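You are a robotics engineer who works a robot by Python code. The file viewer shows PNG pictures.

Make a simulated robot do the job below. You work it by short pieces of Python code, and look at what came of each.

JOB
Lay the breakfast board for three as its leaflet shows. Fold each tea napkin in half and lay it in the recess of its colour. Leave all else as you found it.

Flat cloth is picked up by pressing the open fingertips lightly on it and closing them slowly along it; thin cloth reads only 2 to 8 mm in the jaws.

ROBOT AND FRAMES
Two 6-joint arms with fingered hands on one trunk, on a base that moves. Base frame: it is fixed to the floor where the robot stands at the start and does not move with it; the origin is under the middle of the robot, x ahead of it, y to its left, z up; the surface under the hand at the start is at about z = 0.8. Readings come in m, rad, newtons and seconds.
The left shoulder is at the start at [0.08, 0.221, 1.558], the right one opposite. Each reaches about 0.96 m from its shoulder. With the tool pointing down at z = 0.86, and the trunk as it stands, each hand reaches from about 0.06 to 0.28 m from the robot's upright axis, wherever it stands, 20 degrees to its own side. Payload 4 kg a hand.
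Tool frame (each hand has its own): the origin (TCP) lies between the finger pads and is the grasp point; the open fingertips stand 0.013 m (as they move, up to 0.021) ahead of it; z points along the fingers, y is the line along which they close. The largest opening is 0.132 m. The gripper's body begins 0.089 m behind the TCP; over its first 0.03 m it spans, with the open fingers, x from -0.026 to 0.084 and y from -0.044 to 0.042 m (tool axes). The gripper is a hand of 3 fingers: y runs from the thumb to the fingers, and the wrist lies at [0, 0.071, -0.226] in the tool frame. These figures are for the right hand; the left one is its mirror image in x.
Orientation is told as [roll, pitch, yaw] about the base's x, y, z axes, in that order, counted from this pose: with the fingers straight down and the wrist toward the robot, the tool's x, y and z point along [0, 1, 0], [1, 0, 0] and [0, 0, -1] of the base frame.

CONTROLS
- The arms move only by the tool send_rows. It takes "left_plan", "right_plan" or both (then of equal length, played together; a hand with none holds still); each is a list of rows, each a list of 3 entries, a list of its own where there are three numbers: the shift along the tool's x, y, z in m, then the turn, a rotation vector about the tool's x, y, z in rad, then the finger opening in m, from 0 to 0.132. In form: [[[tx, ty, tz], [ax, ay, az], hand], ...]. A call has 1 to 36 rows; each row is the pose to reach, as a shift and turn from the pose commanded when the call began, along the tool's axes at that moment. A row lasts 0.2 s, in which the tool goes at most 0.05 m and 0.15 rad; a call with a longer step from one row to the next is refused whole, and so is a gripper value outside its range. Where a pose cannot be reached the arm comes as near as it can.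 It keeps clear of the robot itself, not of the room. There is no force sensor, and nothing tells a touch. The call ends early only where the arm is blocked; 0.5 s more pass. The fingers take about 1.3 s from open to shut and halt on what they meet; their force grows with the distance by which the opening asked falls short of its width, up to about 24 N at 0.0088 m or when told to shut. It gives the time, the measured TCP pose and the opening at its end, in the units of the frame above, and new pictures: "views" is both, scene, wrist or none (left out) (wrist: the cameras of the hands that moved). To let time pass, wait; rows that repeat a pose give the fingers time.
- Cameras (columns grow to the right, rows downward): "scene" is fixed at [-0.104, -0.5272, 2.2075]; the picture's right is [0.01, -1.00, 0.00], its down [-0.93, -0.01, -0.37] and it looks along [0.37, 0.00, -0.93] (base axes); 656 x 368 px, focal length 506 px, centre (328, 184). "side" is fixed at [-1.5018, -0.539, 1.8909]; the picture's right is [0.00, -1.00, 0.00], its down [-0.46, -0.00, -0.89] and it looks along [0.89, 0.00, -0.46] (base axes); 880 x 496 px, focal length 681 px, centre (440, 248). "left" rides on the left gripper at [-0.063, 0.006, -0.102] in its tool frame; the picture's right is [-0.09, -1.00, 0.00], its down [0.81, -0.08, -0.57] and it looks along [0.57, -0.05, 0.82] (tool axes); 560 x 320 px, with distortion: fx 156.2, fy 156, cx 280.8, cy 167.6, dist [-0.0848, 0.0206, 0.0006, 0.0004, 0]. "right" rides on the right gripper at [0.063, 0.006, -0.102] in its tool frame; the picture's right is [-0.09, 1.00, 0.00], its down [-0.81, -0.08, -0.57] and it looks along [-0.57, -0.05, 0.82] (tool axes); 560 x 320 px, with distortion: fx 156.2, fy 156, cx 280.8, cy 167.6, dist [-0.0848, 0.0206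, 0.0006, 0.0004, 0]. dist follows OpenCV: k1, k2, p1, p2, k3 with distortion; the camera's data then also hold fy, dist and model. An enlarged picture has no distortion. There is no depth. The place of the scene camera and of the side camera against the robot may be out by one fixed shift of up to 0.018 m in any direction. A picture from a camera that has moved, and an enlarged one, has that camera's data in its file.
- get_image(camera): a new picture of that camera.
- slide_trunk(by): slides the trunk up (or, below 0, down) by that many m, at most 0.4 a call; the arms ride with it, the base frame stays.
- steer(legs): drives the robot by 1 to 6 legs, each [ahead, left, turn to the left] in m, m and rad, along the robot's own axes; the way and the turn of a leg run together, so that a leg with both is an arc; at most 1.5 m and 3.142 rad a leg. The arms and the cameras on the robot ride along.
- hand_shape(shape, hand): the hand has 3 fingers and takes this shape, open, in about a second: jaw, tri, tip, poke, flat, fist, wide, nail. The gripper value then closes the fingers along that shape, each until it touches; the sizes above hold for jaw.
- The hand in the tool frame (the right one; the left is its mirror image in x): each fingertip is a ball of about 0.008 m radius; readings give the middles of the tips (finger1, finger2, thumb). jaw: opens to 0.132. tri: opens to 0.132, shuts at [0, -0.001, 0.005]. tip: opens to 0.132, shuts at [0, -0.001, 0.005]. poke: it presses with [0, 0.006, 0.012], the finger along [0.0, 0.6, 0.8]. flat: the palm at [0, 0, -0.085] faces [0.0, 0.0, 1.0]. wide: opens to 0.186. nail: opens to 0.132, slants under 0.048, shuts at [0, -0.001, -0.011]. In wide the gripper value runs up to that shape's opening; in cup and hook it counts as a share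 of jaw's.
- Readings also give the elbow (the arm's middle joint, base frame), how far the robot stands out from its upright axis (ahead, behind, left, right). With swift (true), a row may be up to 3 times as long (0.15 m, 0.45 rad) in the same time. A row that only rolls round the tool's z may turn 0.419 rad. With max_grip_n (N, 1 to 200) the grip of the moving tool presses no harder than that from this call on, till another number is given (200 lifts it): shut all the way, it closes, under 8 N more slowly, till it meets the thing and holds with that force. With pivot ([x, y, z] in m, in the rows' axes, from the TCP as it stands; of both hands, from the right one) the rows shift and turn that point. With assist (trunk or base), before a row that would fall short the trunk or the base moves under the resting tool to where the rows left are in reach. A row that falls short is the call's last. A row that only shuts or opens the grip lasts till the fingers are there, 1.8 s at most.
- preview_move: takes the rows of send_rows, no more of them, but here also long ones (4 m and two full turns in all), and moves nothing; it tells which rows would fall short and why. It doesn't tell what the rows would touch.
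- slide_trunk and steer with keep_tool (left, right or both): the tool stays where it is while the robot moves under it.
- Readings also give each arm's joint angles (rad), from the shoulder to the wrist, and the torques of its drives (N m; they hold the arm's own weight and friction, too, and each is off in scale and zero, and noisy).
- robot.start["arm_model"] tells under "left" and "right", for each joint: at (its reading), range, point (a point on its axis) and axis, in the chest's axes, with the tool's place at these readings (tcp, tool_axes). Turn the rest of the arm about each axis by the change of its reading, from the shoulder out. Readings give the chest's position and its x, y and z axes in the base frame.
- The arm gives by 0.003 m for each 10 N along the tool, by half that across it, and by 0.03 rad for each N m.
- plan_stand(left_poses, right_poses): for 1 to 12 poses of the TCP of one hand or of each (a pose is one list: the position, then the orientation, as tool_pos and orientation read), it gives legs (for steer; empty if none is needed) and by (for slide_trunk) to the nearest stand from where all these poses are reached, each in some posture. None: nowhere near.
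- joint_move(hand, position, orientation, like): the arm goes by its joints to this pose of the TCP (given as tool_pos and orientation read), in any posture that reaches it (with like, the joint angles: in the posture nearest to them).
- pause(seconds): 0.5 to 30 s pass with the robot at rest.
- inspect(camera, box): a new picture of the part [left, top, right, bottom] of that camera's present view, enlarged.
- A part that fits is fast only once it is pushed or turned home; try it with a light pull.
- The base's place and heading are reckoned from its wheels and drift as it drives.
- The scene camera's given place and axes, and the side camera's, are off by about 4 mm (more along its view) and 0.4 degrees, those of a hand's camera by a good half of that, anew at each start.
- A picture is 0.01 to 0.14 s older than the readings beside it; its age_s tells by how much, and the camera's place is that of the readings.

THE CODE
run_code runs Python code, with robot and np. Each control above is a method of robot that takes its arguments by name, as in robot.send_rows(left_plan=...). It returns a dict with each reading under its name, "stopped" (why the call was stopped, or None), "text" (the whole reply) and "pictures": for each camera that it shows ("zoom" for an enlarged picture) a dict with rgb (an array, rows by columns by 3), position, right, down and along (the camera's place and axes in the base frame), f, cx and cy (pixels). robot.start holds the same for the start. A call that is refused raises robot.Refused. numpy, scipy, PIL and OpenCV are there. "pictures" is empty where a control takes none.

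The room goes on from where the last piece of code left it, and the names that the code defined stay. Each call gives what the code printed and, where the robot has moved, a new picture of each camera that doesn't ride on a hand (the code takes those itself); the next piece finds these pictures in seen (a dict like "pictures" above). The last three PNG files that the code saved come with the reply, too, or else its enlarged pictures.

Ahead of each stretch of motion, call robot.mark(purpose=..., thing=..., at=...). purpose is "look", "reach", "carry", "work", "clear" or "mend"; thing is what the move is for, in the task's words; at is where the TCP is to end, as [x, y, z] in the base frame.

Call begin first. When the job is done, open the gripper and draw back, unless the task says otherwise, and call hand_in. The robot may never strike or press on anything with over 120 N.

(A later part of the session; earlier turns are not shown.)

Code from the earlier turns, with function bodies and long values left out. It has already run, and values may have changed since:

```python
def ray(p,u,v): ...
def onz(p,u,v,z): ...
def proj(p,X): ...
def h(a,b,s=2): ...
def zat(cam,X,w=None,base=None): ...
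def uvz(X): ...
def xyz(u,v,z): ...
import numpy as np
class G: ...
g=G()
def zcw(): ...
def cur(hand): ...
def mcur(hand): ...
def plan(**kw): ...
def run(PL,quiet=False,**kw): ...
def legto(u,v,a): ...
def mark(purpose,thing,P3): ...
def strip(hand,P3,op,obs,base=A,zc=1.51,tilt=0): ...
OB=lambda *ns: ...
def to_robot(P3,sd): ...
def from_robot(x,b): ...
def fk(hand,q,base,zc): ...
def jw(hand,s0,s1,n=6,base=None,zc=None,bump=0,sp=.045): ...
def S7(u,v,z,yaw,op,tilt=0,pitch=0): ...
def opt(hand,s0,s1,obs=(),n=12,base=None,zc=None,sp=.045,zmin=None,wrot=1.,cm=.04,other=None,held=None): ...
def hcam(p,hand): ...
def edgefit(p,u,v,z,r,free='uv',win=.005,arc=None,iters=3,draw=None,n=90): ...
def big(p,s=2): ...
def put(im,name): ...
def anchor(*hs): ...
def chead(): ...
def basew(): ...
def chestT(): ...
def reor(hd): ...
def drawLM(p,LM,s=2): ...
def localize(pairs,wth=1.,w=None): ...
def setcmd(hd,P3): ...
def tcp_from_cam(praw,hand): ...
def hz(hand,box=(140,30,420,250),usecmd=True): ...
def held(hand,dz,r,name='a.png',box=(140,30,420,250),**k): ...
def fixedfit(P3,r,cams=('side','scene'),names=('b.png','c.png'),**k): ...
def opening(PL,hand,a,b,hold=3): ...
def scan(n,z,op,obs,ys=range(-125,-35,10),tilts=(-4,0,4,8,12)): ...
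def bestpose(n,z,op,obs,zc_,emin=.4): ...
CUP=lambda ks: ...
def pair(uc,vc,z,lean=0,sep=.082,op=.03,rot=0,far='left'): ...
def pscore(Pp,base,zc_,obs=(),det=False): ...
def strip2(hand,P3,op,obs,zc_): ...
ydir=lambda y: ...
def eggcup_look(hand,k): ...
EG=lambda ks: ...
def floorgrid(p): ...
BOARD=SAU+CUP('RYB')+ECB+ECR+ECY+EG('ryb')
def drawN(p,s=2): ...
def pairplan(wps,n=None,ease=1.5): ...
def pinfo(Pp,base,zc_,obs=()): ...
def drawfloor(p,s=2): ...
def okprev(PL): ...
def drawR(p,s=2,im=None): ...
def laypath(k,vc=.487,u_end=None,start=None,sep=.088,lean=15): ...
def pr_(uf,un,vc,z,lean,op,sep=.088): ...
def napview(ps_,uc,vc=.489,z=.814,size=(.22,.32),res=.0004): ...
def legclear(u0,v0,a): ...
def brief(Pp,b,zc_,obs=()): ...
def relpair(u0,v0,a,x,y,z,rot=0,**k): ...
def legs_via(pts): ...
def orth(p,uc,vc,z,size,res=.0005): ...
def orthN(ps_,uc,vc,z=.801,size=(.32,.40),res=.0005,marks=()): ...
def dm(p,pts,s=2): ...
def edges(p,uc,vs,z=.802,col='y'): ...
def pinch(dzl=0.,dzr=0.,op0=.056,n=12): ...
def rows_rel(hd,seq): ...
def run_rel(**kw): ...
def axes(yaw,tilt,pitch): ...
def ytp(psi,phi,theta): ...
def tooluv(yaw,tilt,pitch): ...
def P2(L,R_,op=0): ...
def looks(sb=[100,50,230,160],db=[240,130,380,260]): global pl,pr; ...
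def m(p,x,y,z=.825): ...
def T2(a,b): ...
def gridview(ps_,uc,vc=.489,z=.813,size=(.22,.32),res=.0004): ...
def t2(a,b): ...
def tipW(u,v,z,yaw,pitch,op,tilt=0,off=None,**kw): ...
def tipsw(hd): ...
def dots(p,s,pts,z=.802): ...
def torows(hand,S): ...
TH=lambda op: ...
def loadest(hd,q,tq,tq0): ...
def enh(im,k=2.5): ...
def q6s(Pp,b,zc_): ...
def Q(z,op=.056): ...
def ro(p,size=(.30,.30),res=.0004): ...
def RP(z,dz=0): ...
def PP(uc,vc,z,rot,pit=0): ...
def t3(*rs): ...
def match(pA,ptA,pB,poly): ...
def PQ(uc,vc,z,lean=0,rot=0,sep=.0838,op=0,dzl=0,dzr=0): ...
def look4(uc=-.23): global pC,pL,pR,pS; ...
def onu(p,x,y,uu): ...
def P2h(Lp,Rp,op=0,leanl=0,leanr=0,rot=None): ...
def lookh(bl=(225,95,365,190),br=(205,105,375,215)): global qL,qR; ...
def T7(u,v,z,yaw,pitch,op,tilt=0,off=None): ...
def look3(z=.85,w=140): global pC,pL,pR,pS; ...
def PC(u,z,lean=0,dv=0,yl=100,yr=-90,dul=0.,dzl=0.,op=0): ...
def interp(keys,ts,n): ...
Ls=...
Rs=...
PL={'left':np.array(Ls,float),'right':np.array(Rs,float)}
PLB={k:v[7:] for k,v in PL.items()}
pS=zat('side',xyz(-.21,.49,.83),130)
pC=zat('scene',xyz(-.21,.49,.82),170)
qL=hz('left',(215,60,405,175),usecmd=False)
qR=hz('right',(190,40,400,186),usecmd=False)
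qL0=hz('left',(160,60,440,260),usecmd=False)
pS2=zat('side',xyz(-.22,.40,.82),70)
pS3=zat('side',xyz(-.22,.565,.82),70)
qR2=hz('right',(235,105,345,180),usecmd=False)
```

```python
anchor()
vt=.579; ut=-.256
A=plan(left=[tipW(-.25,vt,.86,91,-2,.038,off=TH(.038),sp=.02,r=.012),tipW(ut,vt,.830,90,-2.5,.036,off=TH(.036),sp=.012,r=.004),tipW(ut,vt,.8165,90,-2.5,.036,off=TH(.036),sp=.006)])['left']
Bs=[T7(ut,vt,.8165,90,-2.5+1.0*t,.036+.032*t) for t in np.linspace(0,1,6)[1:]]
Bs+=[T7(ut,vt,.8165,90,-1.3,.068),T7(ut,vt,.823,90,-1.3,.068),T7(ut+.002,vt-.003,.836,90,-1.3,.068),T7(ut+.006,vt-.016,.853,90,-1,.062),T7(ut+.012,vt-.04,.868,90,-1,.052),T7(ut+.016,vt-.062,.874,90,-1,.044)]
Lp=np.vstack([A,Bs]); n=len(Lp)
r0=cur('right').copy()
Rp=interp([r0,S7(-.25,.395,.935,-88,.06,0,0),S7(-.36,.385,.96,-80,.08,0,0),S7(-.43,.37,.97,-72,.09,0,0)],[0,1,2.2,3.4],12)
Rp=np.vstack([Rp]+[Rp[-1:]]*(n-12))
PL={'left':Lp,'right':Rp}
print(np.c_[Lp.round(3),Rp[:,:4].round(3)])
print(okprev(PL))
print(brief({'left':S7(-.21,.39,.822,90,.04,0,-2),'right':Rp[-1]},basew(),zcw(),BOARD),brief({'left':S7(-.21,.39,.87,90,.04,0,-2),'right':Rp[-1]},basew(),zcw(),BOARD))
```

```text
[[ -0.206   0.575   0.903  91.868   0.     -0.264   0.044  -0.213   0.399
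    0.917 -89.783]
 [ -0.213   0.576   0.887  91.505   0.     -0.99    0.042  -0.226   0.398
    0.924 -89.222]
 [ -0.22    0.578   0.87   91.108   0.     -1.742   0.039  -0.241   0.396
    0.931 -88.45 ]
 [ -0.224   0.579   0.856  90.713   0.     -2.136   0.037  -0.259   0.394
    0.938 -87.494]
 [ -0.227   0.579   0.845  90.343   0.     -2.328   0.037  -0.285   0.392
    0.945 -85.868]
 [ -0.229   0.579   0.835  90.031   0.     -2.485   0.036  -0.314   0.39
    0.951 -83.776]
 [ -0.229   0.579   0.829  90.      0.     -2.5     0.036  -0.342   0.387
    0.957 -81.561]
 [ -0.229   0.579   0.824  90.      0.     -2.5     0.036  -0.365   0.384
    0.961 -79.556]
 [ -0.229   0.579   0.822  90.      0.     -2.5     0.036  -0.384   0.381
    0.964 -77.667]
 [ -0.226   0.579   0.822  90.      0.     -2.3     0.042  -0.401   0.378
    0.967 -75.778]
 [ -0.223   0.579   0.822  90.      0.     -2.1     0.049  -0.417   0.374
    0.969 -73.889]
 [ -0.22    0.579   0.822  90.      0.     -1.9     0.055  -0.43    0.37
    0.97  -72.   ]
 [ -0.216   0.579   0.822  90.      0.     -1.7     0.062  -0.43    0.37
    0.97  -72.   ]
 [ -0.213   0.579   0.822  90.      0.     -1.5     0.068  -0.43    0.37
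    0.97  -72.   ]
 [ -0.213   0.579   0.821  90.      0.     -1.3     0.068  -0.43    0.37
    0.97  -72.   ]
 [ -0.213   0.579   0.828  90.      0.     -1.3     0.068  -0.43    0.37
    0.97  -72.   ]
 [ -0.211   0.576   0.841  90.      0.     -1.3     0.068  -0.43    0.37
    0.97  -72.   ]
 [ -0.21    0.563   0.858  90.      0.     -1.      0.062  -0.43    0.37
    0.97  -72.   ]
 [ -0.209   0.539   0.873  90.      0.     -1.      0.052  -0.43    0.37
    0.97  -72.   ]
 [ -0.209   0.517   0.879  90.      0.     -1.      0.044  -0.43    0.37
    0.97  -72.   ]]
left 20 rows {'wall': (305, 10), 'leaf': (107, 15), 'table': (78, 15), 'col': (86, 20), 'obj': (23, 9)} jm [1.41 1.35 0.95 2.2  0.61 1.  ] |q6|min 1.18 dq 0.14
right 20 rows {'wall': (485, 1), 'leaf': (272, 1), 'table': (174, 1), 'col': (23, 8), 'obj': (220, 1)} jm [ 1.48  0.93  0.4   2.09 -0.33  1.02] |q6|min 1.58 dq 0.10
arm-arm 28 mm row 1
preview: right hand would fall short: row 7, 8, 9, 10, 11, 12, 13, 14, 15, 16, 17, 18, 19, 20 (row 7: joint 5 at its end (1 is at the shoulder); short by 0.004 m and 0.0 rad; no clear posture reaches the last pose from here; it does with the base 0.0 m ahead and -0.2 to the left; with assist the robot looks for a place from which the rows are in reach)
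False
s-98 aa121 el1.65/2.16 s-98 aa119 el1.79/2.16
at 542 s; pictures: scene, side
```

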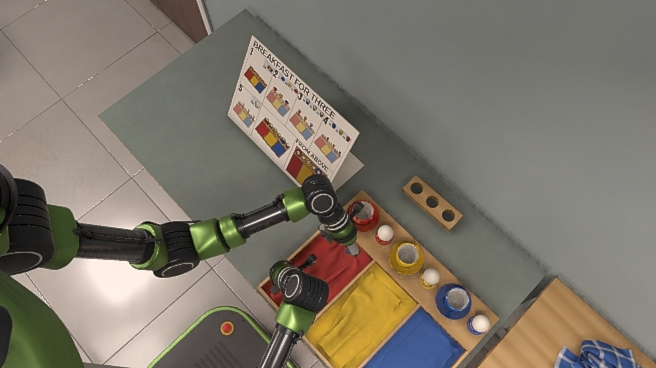

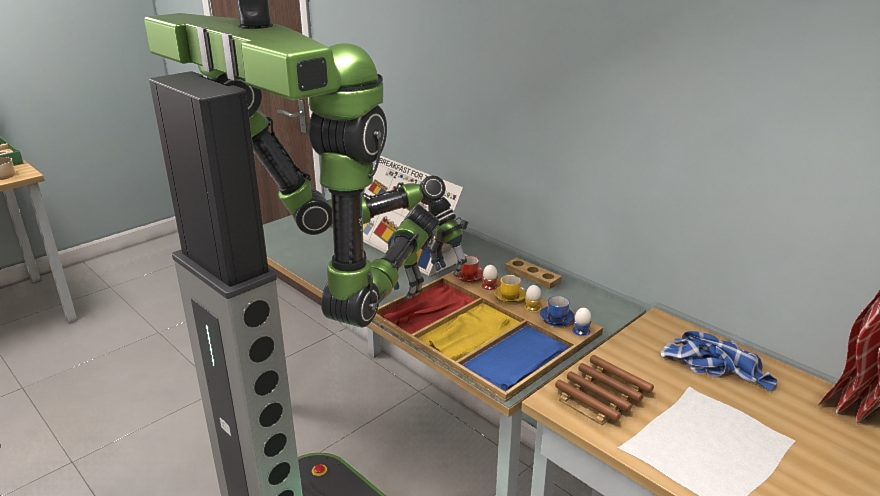

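```python
b=basew(); zc_=zcw(); res=[]
Lq=S7(-.21,.39,.822,90,.04,0,-2)
for u in (-.36,-.42,-.48):
  for v in (.40,.46,.52):
    for z in (.92,.96):
      for yw in (-90,-110,-130):
        for pit in (0,15):
            o=pinfo({'left':Lq,'right':S7(u,v,z,yw,.06,0,pit)},b,zc_,BOARD)
            if o is not None: res.append((min(o[0]*1000,35)+min(o[1]*1000,60)/3,u,v,z,yw,pit,round(o[0]*1000),round(o[1]*1000)))
res.sort(reverse=True)
for r_0 in res[:25]: print(r_0)
```

```text
(55.0, -0.36, 0.52, 0.96, -110, 15, 40, 111)
(55.0, -0.36, 0.52, 0.96, -110, 0, 40, 109)
(55.0, -0.36, 0.52, 0.96, -130, 15, 40, 123)
(55.0, -0.36, 0.52, 0.96, -130, 0, 40, 121)
(55.0, -0.36, 0.52, 0.92, -90, 15, 39, 99)
(55.0, -0.36, 0.52, 0.92, -90, 0, 40, 96)
(55.0, -0.36, 0.52, 0.92, -110, 15, 40, 107)
(55.0, -0.36, 0.52, 0.92, -110, 0, 40, 105)
(55.0, -0.36, 0.52, 0.92, -130, 15, 40, 120)
(55.0, -0.36, 0.52, 0.92, -130, 0, 40, 118)
(55.0, -0.36, 0.46, 0.96, -110, 15, 38, 89)
(55.0, -0.36, 0.46, 0.96, -110, 0, 40, 88)
(55.0, -0.36, 0.46, 0.92, -90, 0, 40, 76)
(55.0, -0.36, 0.46, 0.92, -110, 0, 40, 83)
(55.0, -0.42, 0.52, 0.96, -110, 15, 40, 163)
(55.0, -0.42, 0.52, 0.96, -110, 0, 40, 162)
(55.0, -0.42, 0.52, 0.96, -130, 15, 40, 174)
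(55.0, -0.42, 0.52, 0.96, -130, 0, 40, 173)
(55.0, -0.42, 0.52, 0.92, -110, 15, 40, 160)
(55.0, -0.42, 0.52, 0.92, -110, 0, 40, 157)
(55.0, -0.42, 0.52, 0.92, -130, 15, 40, 171)
(55.0, -0.42, 0.52, 0.92, -130, 0, 40, 168)
(55.0, -0.42, 0.46, 0.96, -110, 15, 40, 141)
(55.0, -0.42, 0.46, 0.96, -110, 0, 40, 140)
(55.0, -0.42, 0.46, 0.96, -130, 0, 40, 151)
at 542 s; pictures: none, as the robot has not moved
```

```python
Rp=interp([r0,S7(-.26,.403,.925,-94,.055,0,0),S7(-.35,.43,.942,-104,.07,0,0),S7(-.42,.46,.95,-112,.08,0,0)],[0,1,2.2,3.4],12)
Rp=np.vstack([Rp]+[Rp[-1:]]*(n-12))
PL={'left':Lp,'right':Rp}
assert okprev(PL)
mark('work','red tea napkin: smooth the far end of its fold',(-.213,.579,.822))
run(PL)
def lookL():
    global pS,pC,qL0
    pS=zat('side',xyz(-.21,.49,.83),130); put(pS['rgb'],'a.png')
    pC=zat('scene',xyz(-.21,.49,.82),170); qL0=hz('left',(130,40,440,270),usecmd=False)
    put(enh(gridview([pC,qL0],-.208),.8),'b.png'); put(enh(big(qL0),.8),'c.png')
lookL()
```

```text
left 20 rows {'wall': (305, 10), 'leaf': (107, 15), 'table': (78, 15), 'col': (86, 20), 'obj': (23, 9)} jm [1.41 1.35 0.95 2.2  0.61 1.  ] |q6|min 1.18 dq 0.14
right 20 rows {'wall': (432, 12), 'leaf': (272, 1), 'table': (170, 1), 'col': (26, 7), 'obj': (187, 12)} jm [1.55 0.92 0.46 2.14 0.21 1.02] |q6|min 1.57 dq 0.08
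arm-arm 28 mm row 1
preview: every row is in reach
left meas [-0.2106  0.5186  0.878  89.9948  0.401  -0.9741  0.0438] err [-0.0016  0.0016 -0.0005 -0.0052  0.401   0.0259] 
   tips [[-0.0119, 0.0291, 0.0056], [0.012, 0.0305, 0.0046], [-0.0001, -0.0309, 0.0038]] q [-0.468, 0.202, 0.0, 1.47, 0.614, -1.37, 2.004] zc 1.4687
right meas [  -0.4211    0.464     0.9495 -111.3497   -0.1719   -0.1146    0.0795] err [-0.0011  0.004  -0.0005  0.6503 -0.1719 -0.1146] 
   tips [[0.0119, 0.047, 0.0048], [-0.012, 0.0469, 0.0046], [-0.0002, -0.0486, 0.0045]] q [0.318, -0.079, 0.0, 2.007, 0.719, -1.806, 1.852] zc 1.4687
at 547 s; pictures: scene, side, a.png, b.png, c.png
```

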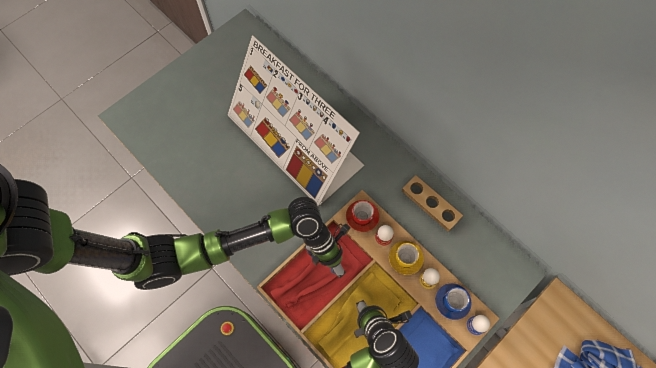

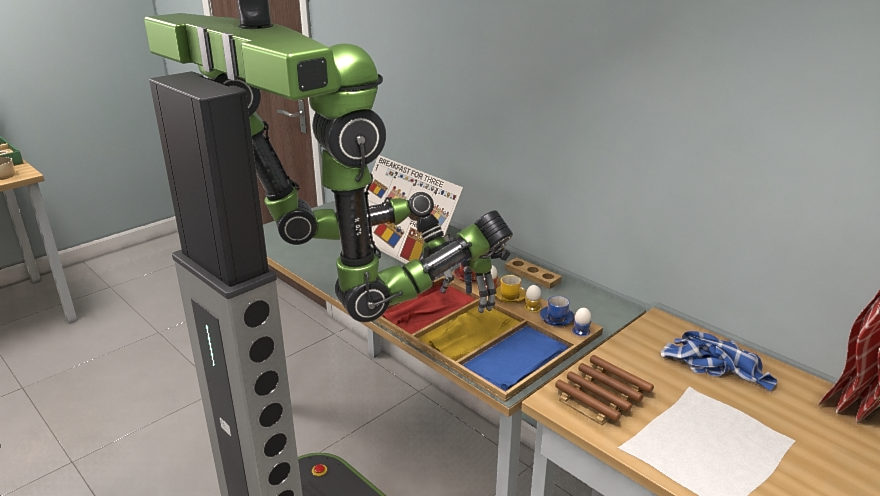

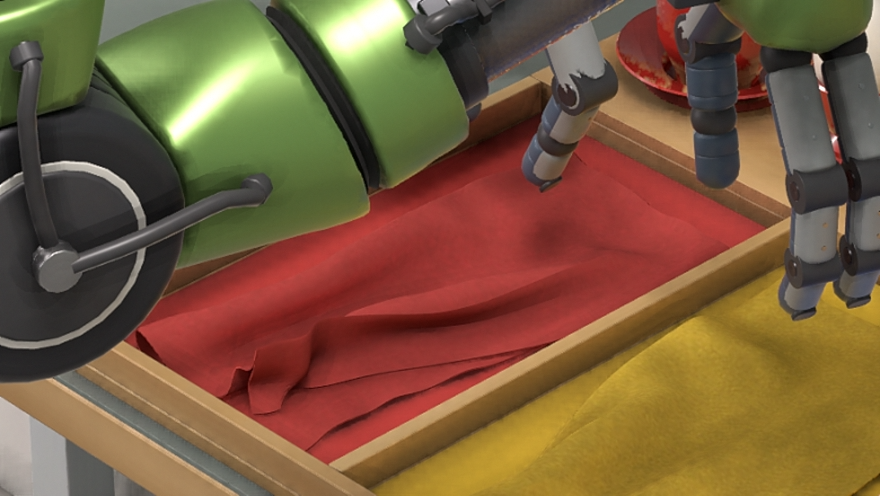

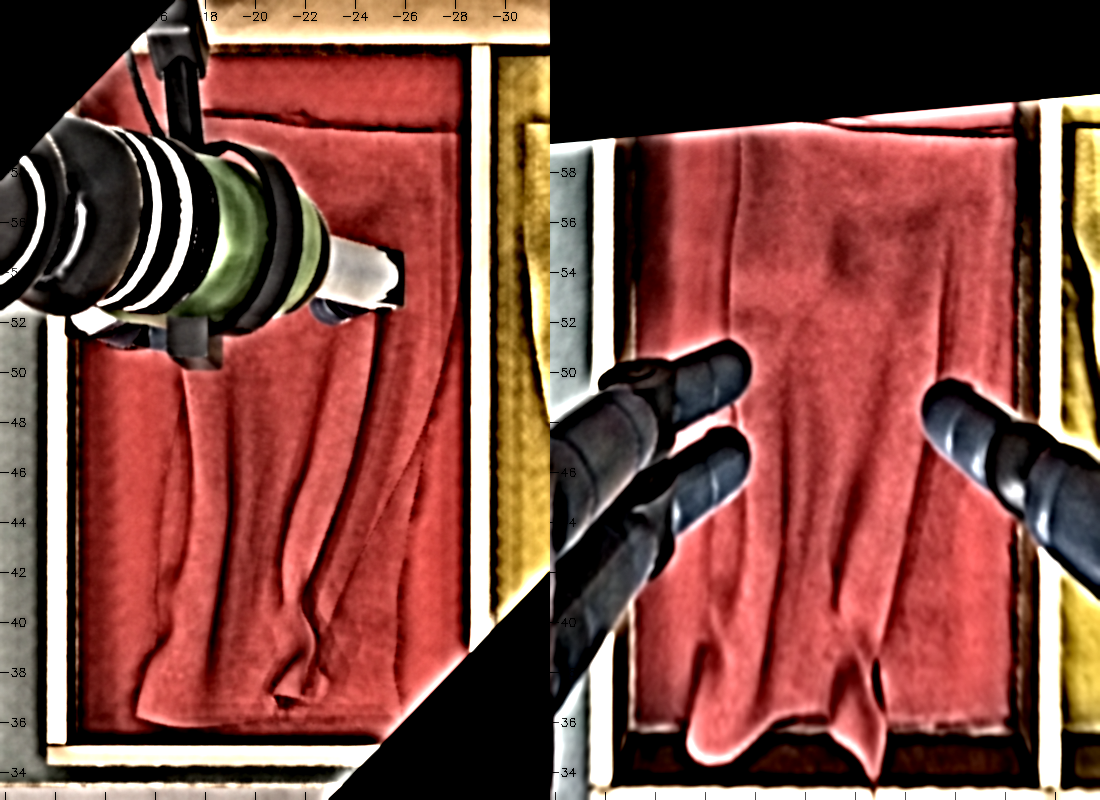

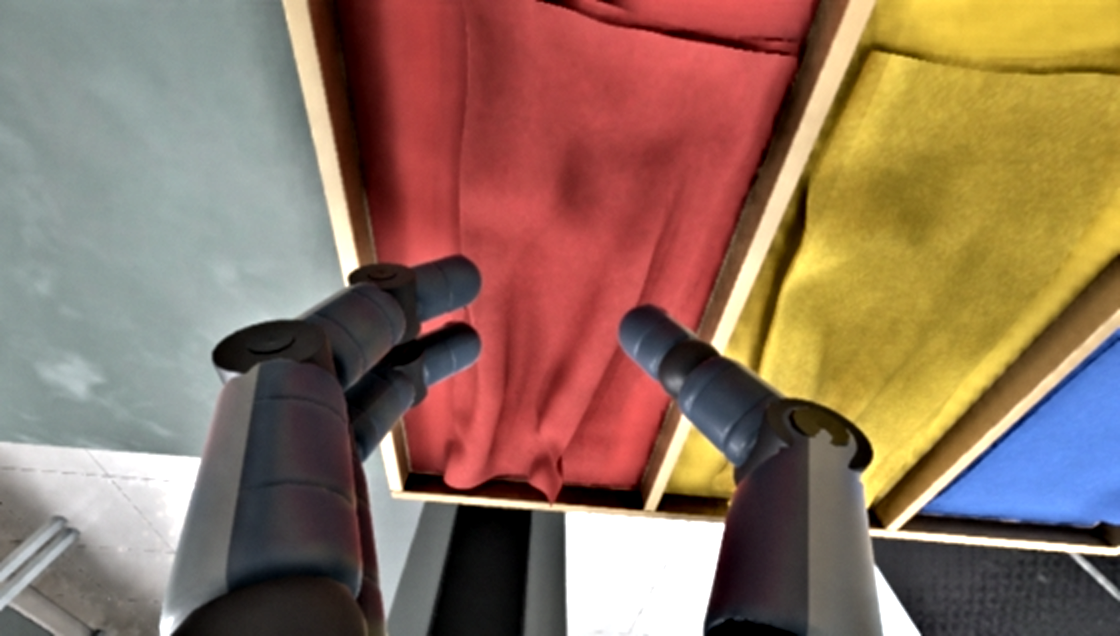

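```python
anchor()
vn=.402
def F7(uf,v,z,op,pitch=-2.5,yaw=90):   # by the fingers' middle; z is the thumb's height
    return T7(uf-(op+.017),v,z,yaw,pitch,op)
l0=cur('left').copy()
keys=[l0,F7(-.185,.46,.868,.046,-1.5),F7(-.185,.412,.853,.044,-2),F7(-.185,vn,.838,.040),F7(-.185,vn,.828,.030),F7(-.185,vn,.820,.021)]
A=interp(keys,[0,3,6,8,10,12],12)
Bs=[F7(-.185,vn,.8165,.021),F7(-.185,vn,.8148,.021),F7(-.185,vn,.8148,.021)]
Bs+=[F7(-.185,vn-.002*t,.8148,.021+.032*t,-2.5+.5*t) for t in np.linspace(0,1,8)[1:]]
PL={'left':np.vstack([A,Bs])}
print(PL['left'].round(4))
assert okprev(PL)
mark('mend','red tea napkin: draw the ridge at its near corner flat',tuple(PL['left'][-1,:3]))
run(PL)
print(tipsw('left').round(4),g.st['left_joint torques'])
pS=zat('side',xyz(-.22,.42,.83),90); put(enh(pS['rgb'],1.),'a.png')
qL0=hz('left',(160,50,420,250),usecmd=False); put(enh(big(qL0),.8),'c.png')
```

```text
[[-0.2133  0.4978  0.8772 90.      0.     -1.1667  0.0451]
 [-0.2153  0.4783  0.8753 90.      0.     -1.3333  0.0458]
 [-0.2161  0.46    0.8728 90.      0.     -1.5     0.046 ]
 [-0.216   0.4414  0.8692 90.      0.     -1.6587  0.0457]
 [-0.2156  0.4238  0.864  90.      0.     -1.8173  0.045 ]
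 [-0.2152  0.412   0.8581 90.      0.     -2.      0.044 ]
 [-0.2144  0.4052  0.8507 90.      0.     -2.3007  0.0425]
 [-0.2132  0.402   0.8433 90.      0.     -2.5     0.04  ]
 [-0.2109  0.402   0.8378 90.      0.     -2.5     0.0355]
 [-0.2082  0.402   0.833  90.      0.     -2.5     0.03  ]
 [-0.2059  0.402   0.8287 90.      0.     -2.5     0.0254]
 [-0.2037  0.402   0.8248 90.      0.     -2.5     0.021 ]
 [-0.2037  0.402   0.8213 90.      0.     -2.5     0.021 ]
 [-0.2037  0.402   0.8196 90.      0.     -2.5     0.021 ]
 [-0.2037  0.402   0.8196 90.      0.     -2.5     0.021 ]
 [-0.206   0.4017  0.8197 90.      0.     -2.4286  0.0256]
 [-0.2083  0.4014  0.8198 90.      0.     -2.3571  0.0301]
 [-0.2105  0.4011  0.8198 90.      0.     -2.2857  0.0347]
 [-0.2128  0.4009  0.8199 90.      0.     -2.2143  0.0393]
 [-0.2151  0.4006  0.82   90.      0.     -2.1429  0.0439]
 [-0.2174  0.4003  0.82   90.      0.     -2.0714  0.0484]
 [-0.2197  0.4     0.82   90.      0.     -2.      0.053 ]]
left 22 rows {'wall': (387, 1), 'leaf': (174, 1), 'table': (80, 14), 'col': (39, 22), 'obj': (120, 1)} jm [1.23 1.08 0.86 2.26 0.63 0.88] |q6|min 1.19 dq 0.05
arm-arm 104 mm row 2
preview: every row is in reach
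left meas [-0.2208  0.3996  0.823  90.1583 -0.0573 -1.6043  0.0443] err [-0.0011 -0.0004  0.003   0.1583 -0.0573  0.3957] 
   tips [[-0.0128, 0.0261, 0.0042], [0.0118, 0.0249, 0.0039], [0.0008, -0.0307, 0.0024]] q [-0.648, -0.047, 0.0, 1.609, 0.565, -1.18, 2.098] zc 1.4688
[[-0.1945  0.4123  0.8195]
 [-0.1958  0.3877  0.8198]
 [-0.2514  0.3989  0.8197]] [-0.35, 8.5, -0.47, 5.86, -0.07, -0.02, -0.02]
at 552 s; pictures: scene, side, a.png, c.png
```

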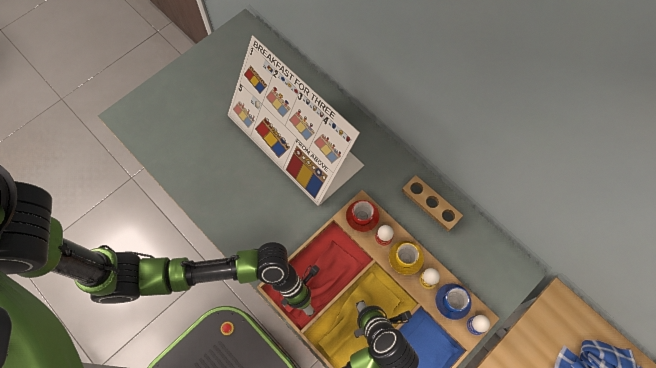

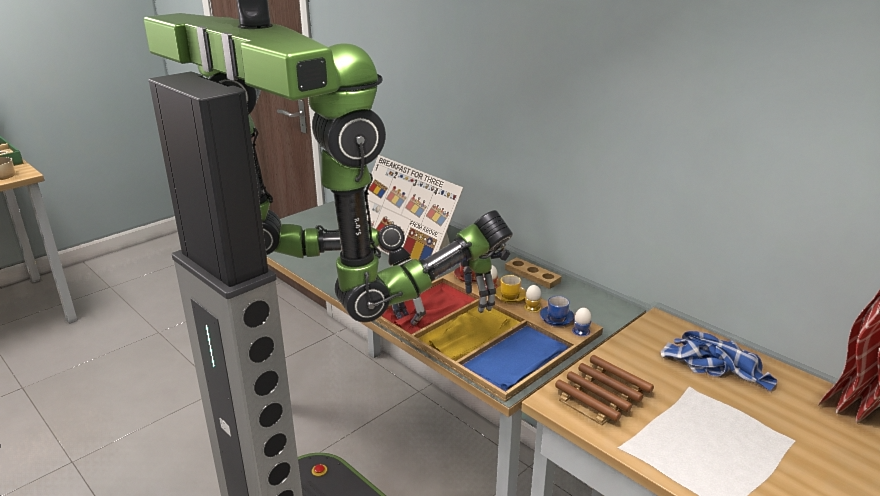

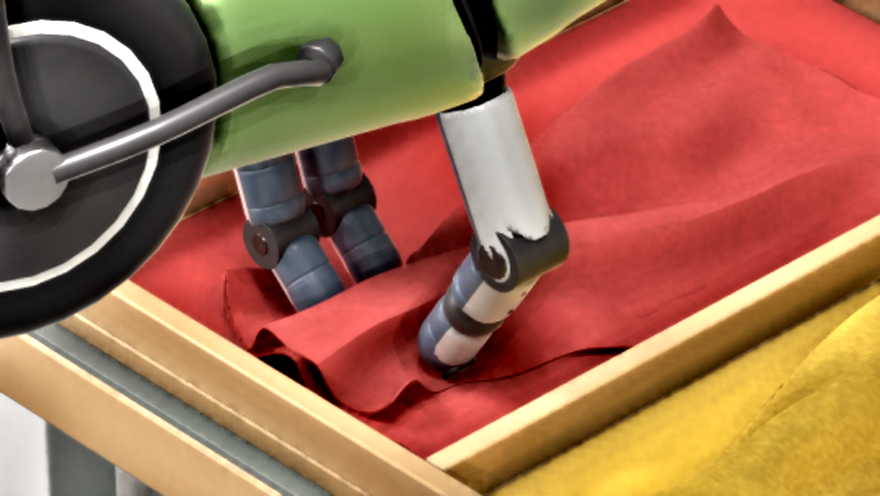

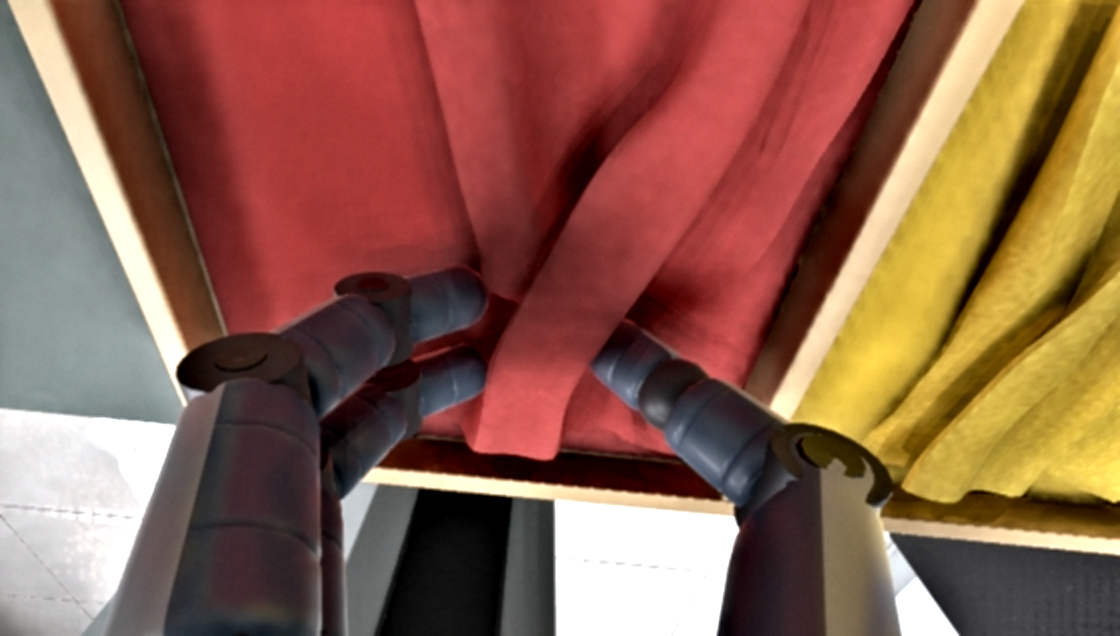

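```python
pC=zat('scene',xyz(-.21,.45,.82),140); q=hz('left',(215,110,335,215),usecmd=False); pS2=zat('side',xyz(-.21,.39,.82),55)
put(enh(gridview([pC,qL0],-.208),.8),'b.png'); put(enh(big(q),1.2),'c.png'); put(enh(pS2['rgb'],1.5),'a.png')
qR=hz('right',(0,0,300,260),usecmd=False); print(mcur('left'))
```

```text
[-0.2208  0.3996  0.823  90.1583 -0.0573 -1.6043  0.0443]
at 552 s; pictures: b.png, c.png, a.png
```

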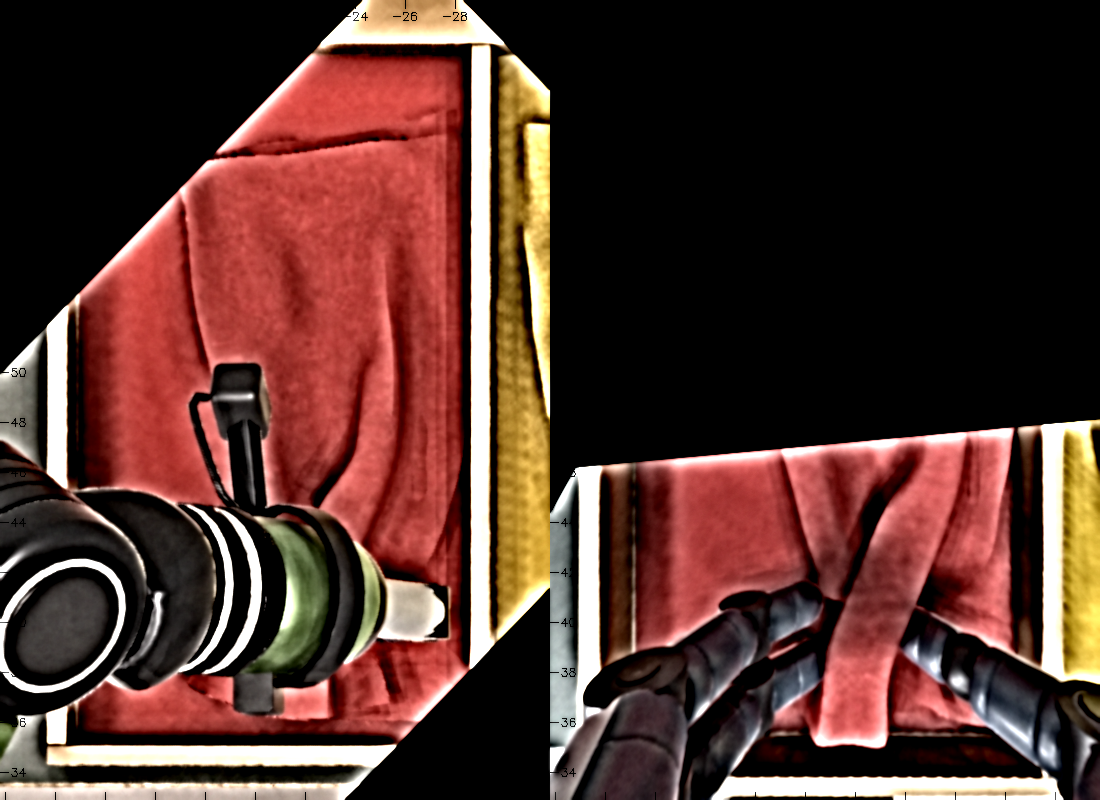

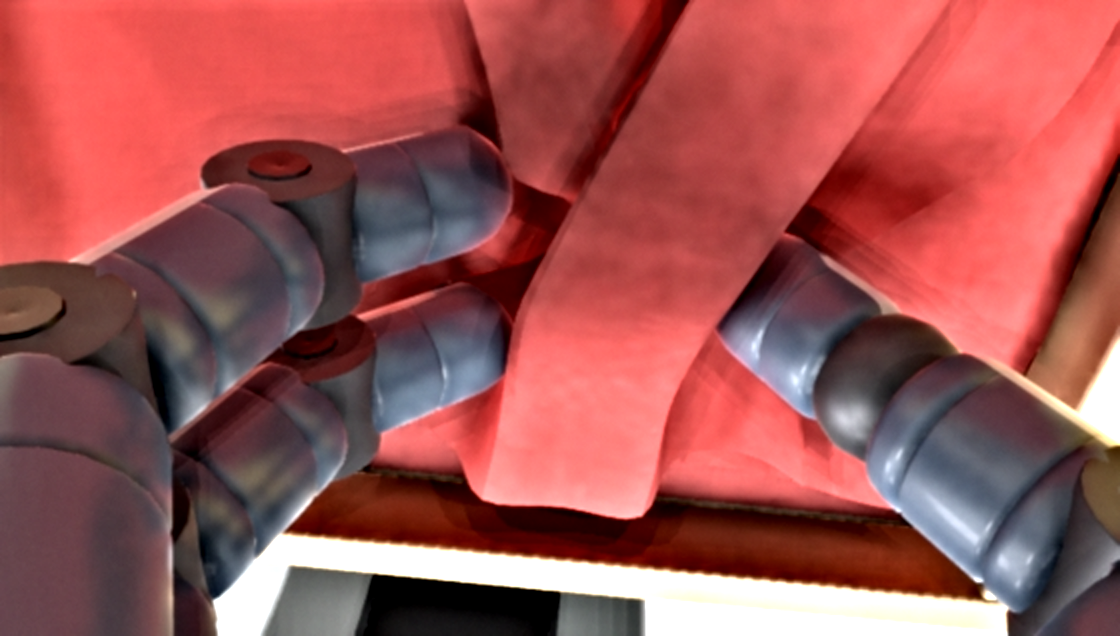

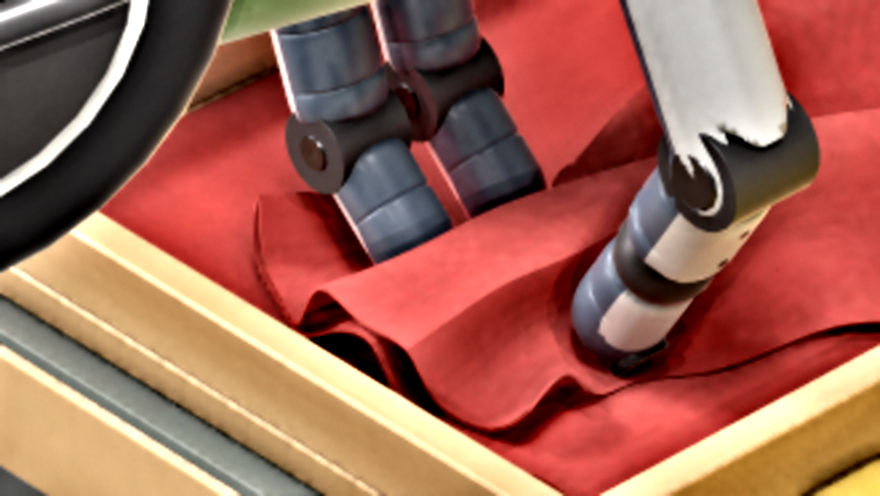

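```python
pC2=zat('scene',xyz(-.25,.40,.815),70); put(enh(big(pC2),2.),'b.png')
w=proj(hz('right',(0,0,560,320),usecmd=False),xyz(-.25,.40,.815)); print(w)
x0=min(max(w[0]-60,0),440); y0=min(max(w[1]-40,0),240)
qR=hz('right',(x0,y0,x0+120,y0+80),usecmd=False); put(enh(big(qR),1.5),'a.png')
q=hz('left',(285,100,385,205),usecmd=False); put(enh(big(q),2.),'c.png')
```

```text
[221.6204 178.7562]
at 552 s; pictures: b.png, a.png, c.png
```

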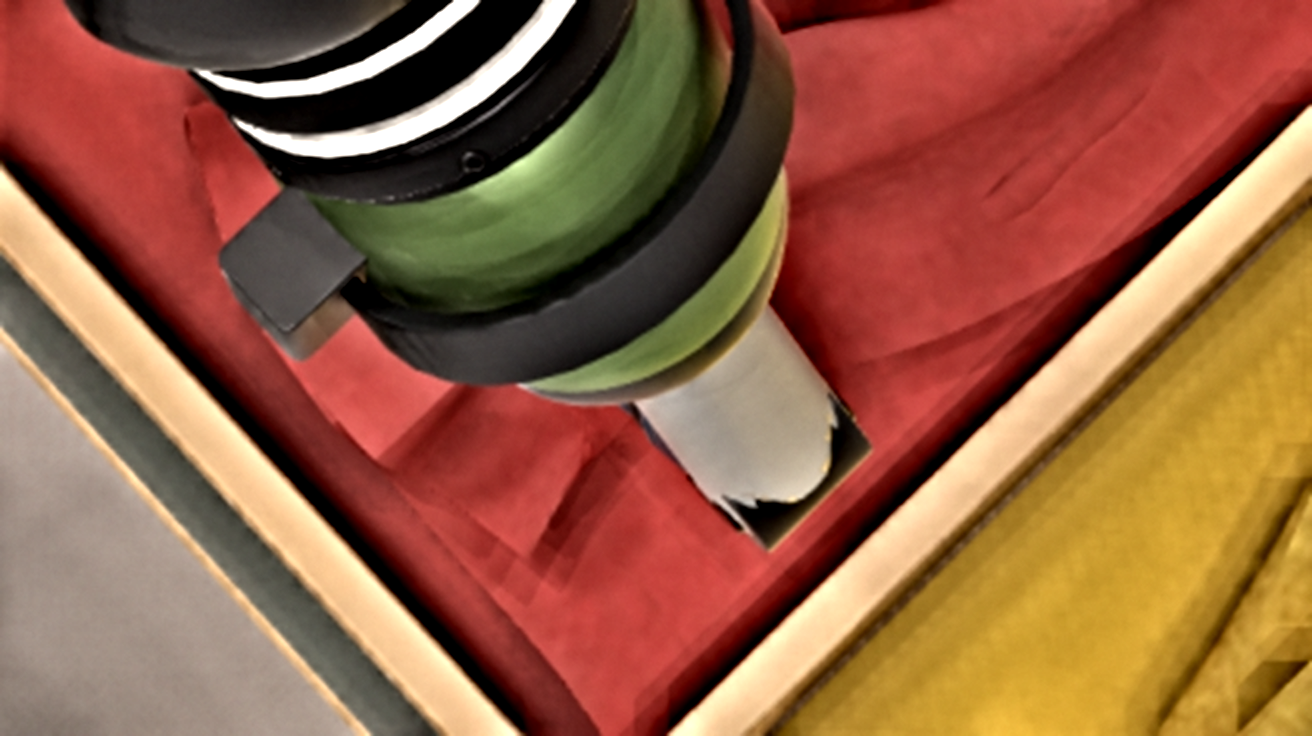

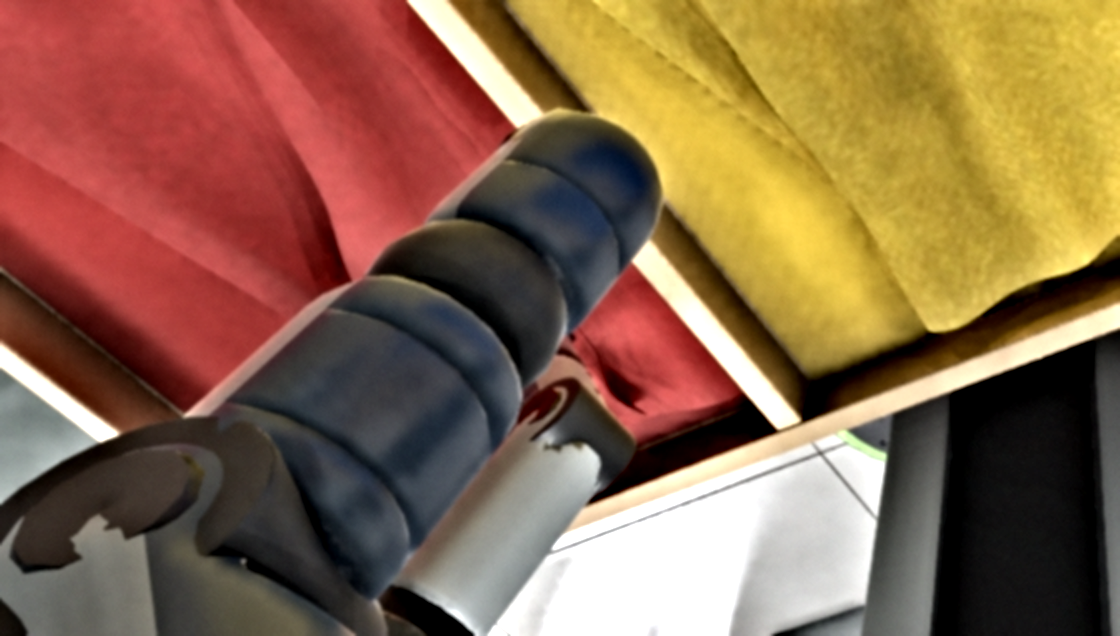

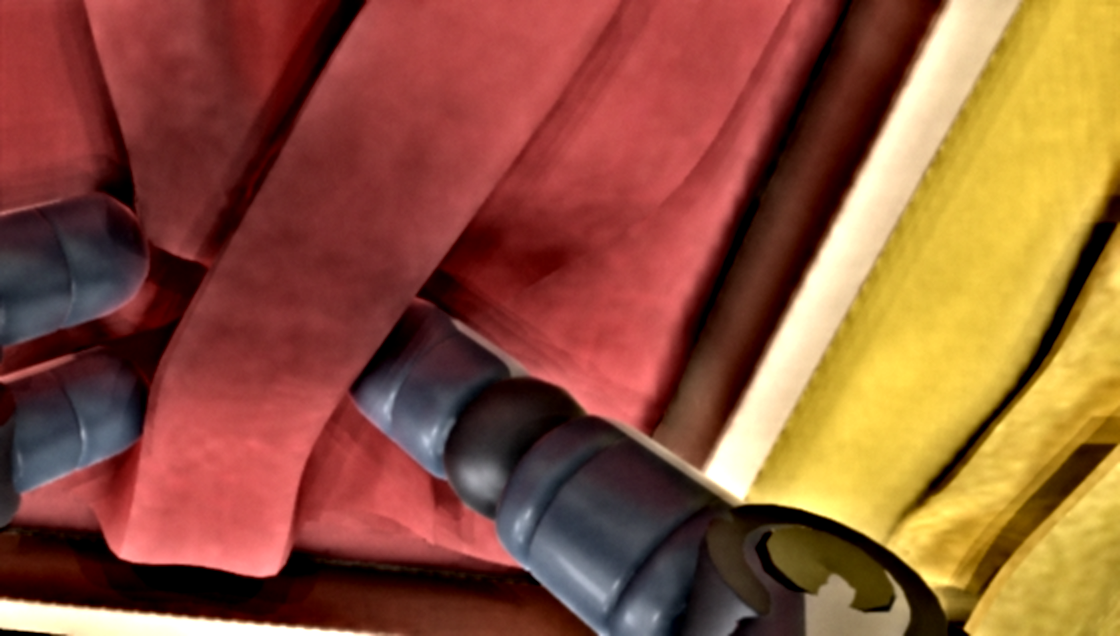

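```python
l0=cur('left').copy(); print(l0)
Ls=[]
for t in np.linspace(0,1,6)[1:]:
    s=l0.copy(); s[0]+=.0085*t; s[2]+=.001*t; s[5]=-2-.3*t; s[6]=.053+.016*t; Ls.append(s)
e=Ls[-1].copy(); Ls.append(e.copy())
for dz,o in ((.006,.069),(.016,.069),(.03,.065),(.04,.06)):
    s=e.copy(); s[2]+=dz; s[6]=o; s[0]-=dz*.15; s[1]-=dz*.1; Ls.append(s)
PL={'left':np.array(Ls)}
assert okprev(PL)
mark('mend','red tea napkin: spread its near end out again',tuple(e[:3]))
run(PL)
pC=zat('scene',xyz(-.21,.47,.82),160); qL0=hz('left',(170,50,410,240),usecmd=False); pS2=zat('side',xyz(-.215,.40,.82),70)
put(enh(gridview([pC,qL0],-.208),.8),'b.png'); put(enh(big(qL0),1.),'c.png'); put(enh(pS2['rgb'],1.5),'a.png')
```

```text
[-0.2197  0.4     0.82   90.      0.     -2.      0.053 ]
left 10 rows {'wall': (484, 1), 'leaf': (228, 5), 'table': (81, 1), 'col': (39, 10), 'obj': (179, 5)} jm [1.23 1.09 0.82 2.3  0.71 0.84] |q6|min 1.20 dq 0.04
arm-arm 124 mm row 10
preview: every row is in reach
left meas [-0.2195  0.3943  0.8612 90.1026  0.     -2.0626  0.0596] err [-0.0023 -0.0017  0.0002  0.1026  0.      0.2374] 
   tips [[-0.0125, 0.0372, 0.0047], [0.0123, 0.0367, 0.0055], [0.0008, -0.0401, 0.0039]] q [-0.653, -0.065, 0.0, 1.742, 0.536, -1.281, 2.169] zc 1.4688
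at 555 s; pictures: scene, side, b.png, c.png, a.png
```

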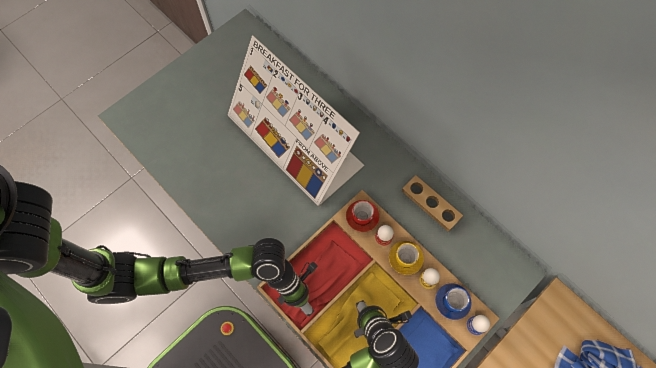

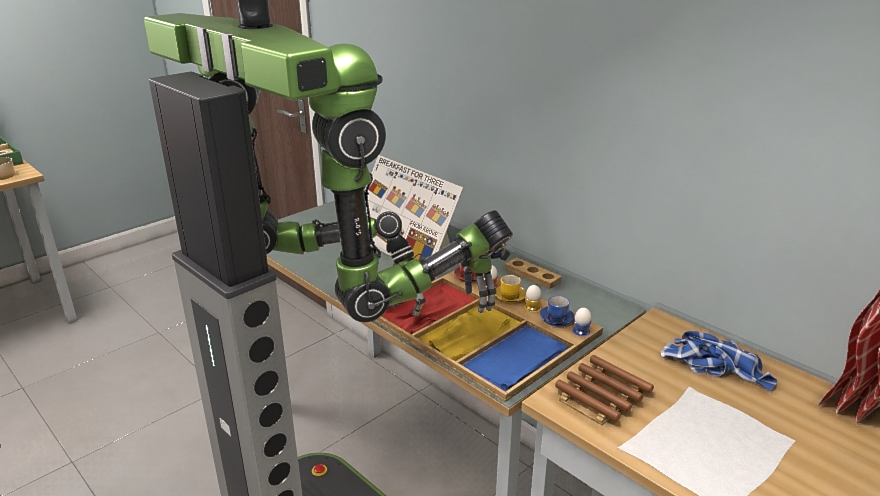

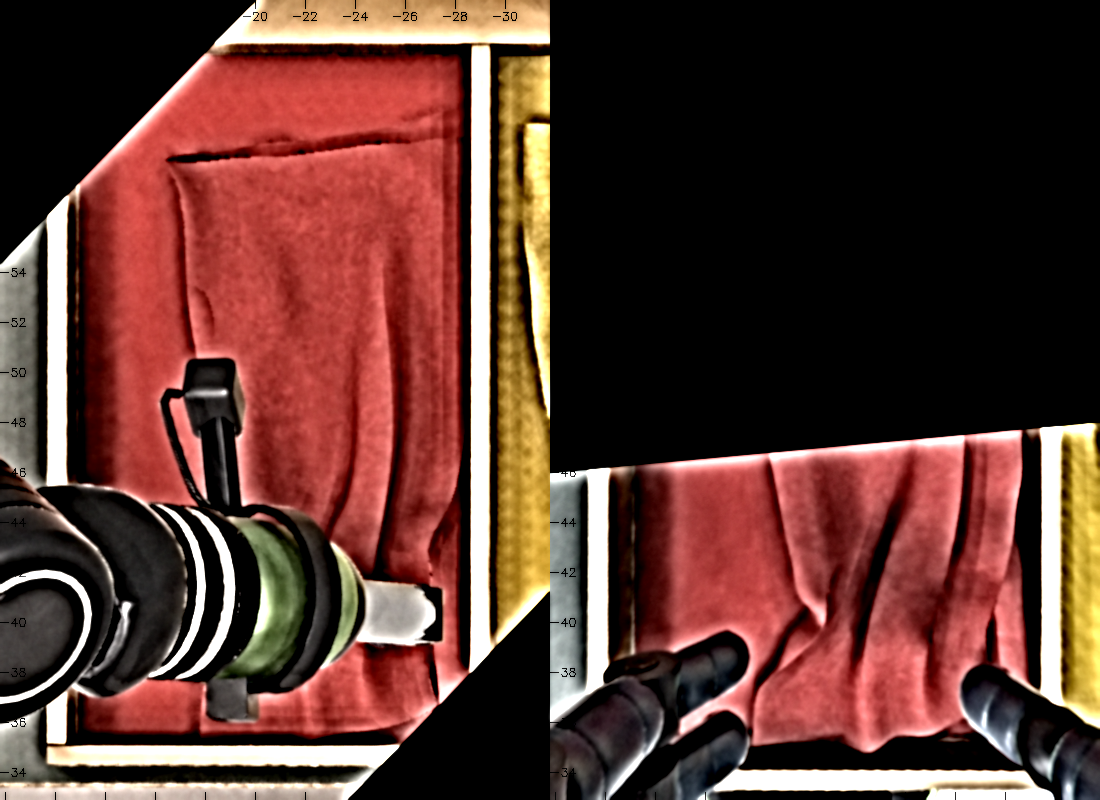

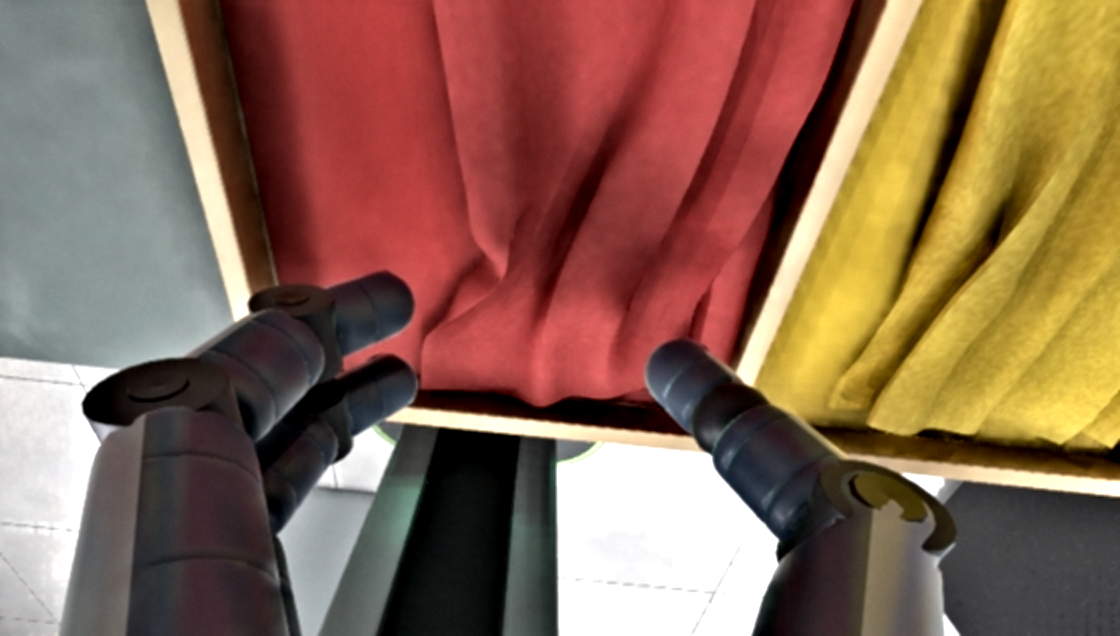

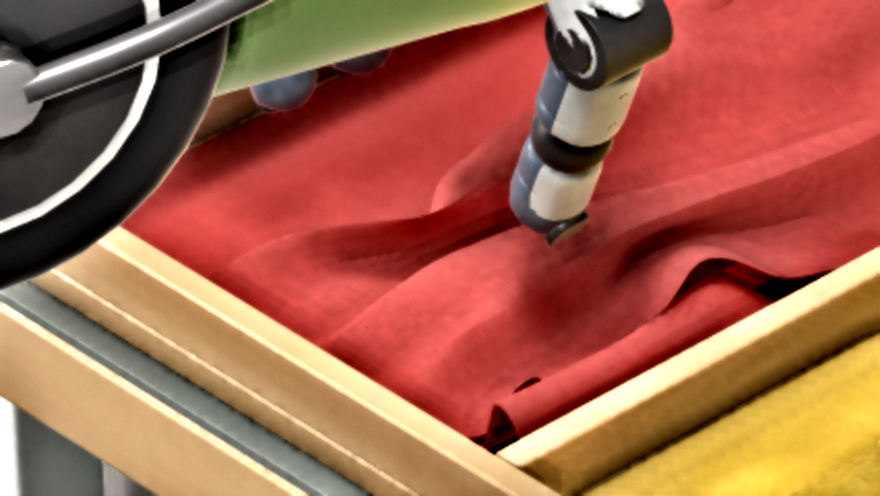

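```python
q=hz('left',(235,105,355,195),usecmd=False); put(enh(big(q),1.3),'c.png')
pC2=zat('scene',xyz(-.24,.385,.815),75); put(enh(big(pC2),1.6),'b.png')
print('fold',[m(qL0,x,y,.82) for x,y in [(422,385),(425,340),(505,278),(470,225),(440,60)]])
print('dent',t3(ray(qL0,*h(503,277)),ray(pS2,432,212)))
print('top edge',[m(qL0,x,y,.816) for x,y in [(690,340),(705,295),(770,205)]])
```

```text
fold [array([-0.1809,  0.3576,  0.82  ]), array([-0.1825,  0.3765,  0.82  ]), array([-0.2083,  0.4017,  0.82  ]), array([-0.1969,  0.4168,  0.82  ]), array([-0.1884,  0.4562,  0.82  ])]
dent (array([-0.2079,  0.4042,  0.8262]), array([0.0002, 0.0002]))
top edge [array([-0.273,  0.385,  0.816]), array([-0.2731,  0.4016,  0.816 ]), array([-0.2831,  0.4307,  0.816 ])]
at 555 s; pictures: c.png, b.png
```

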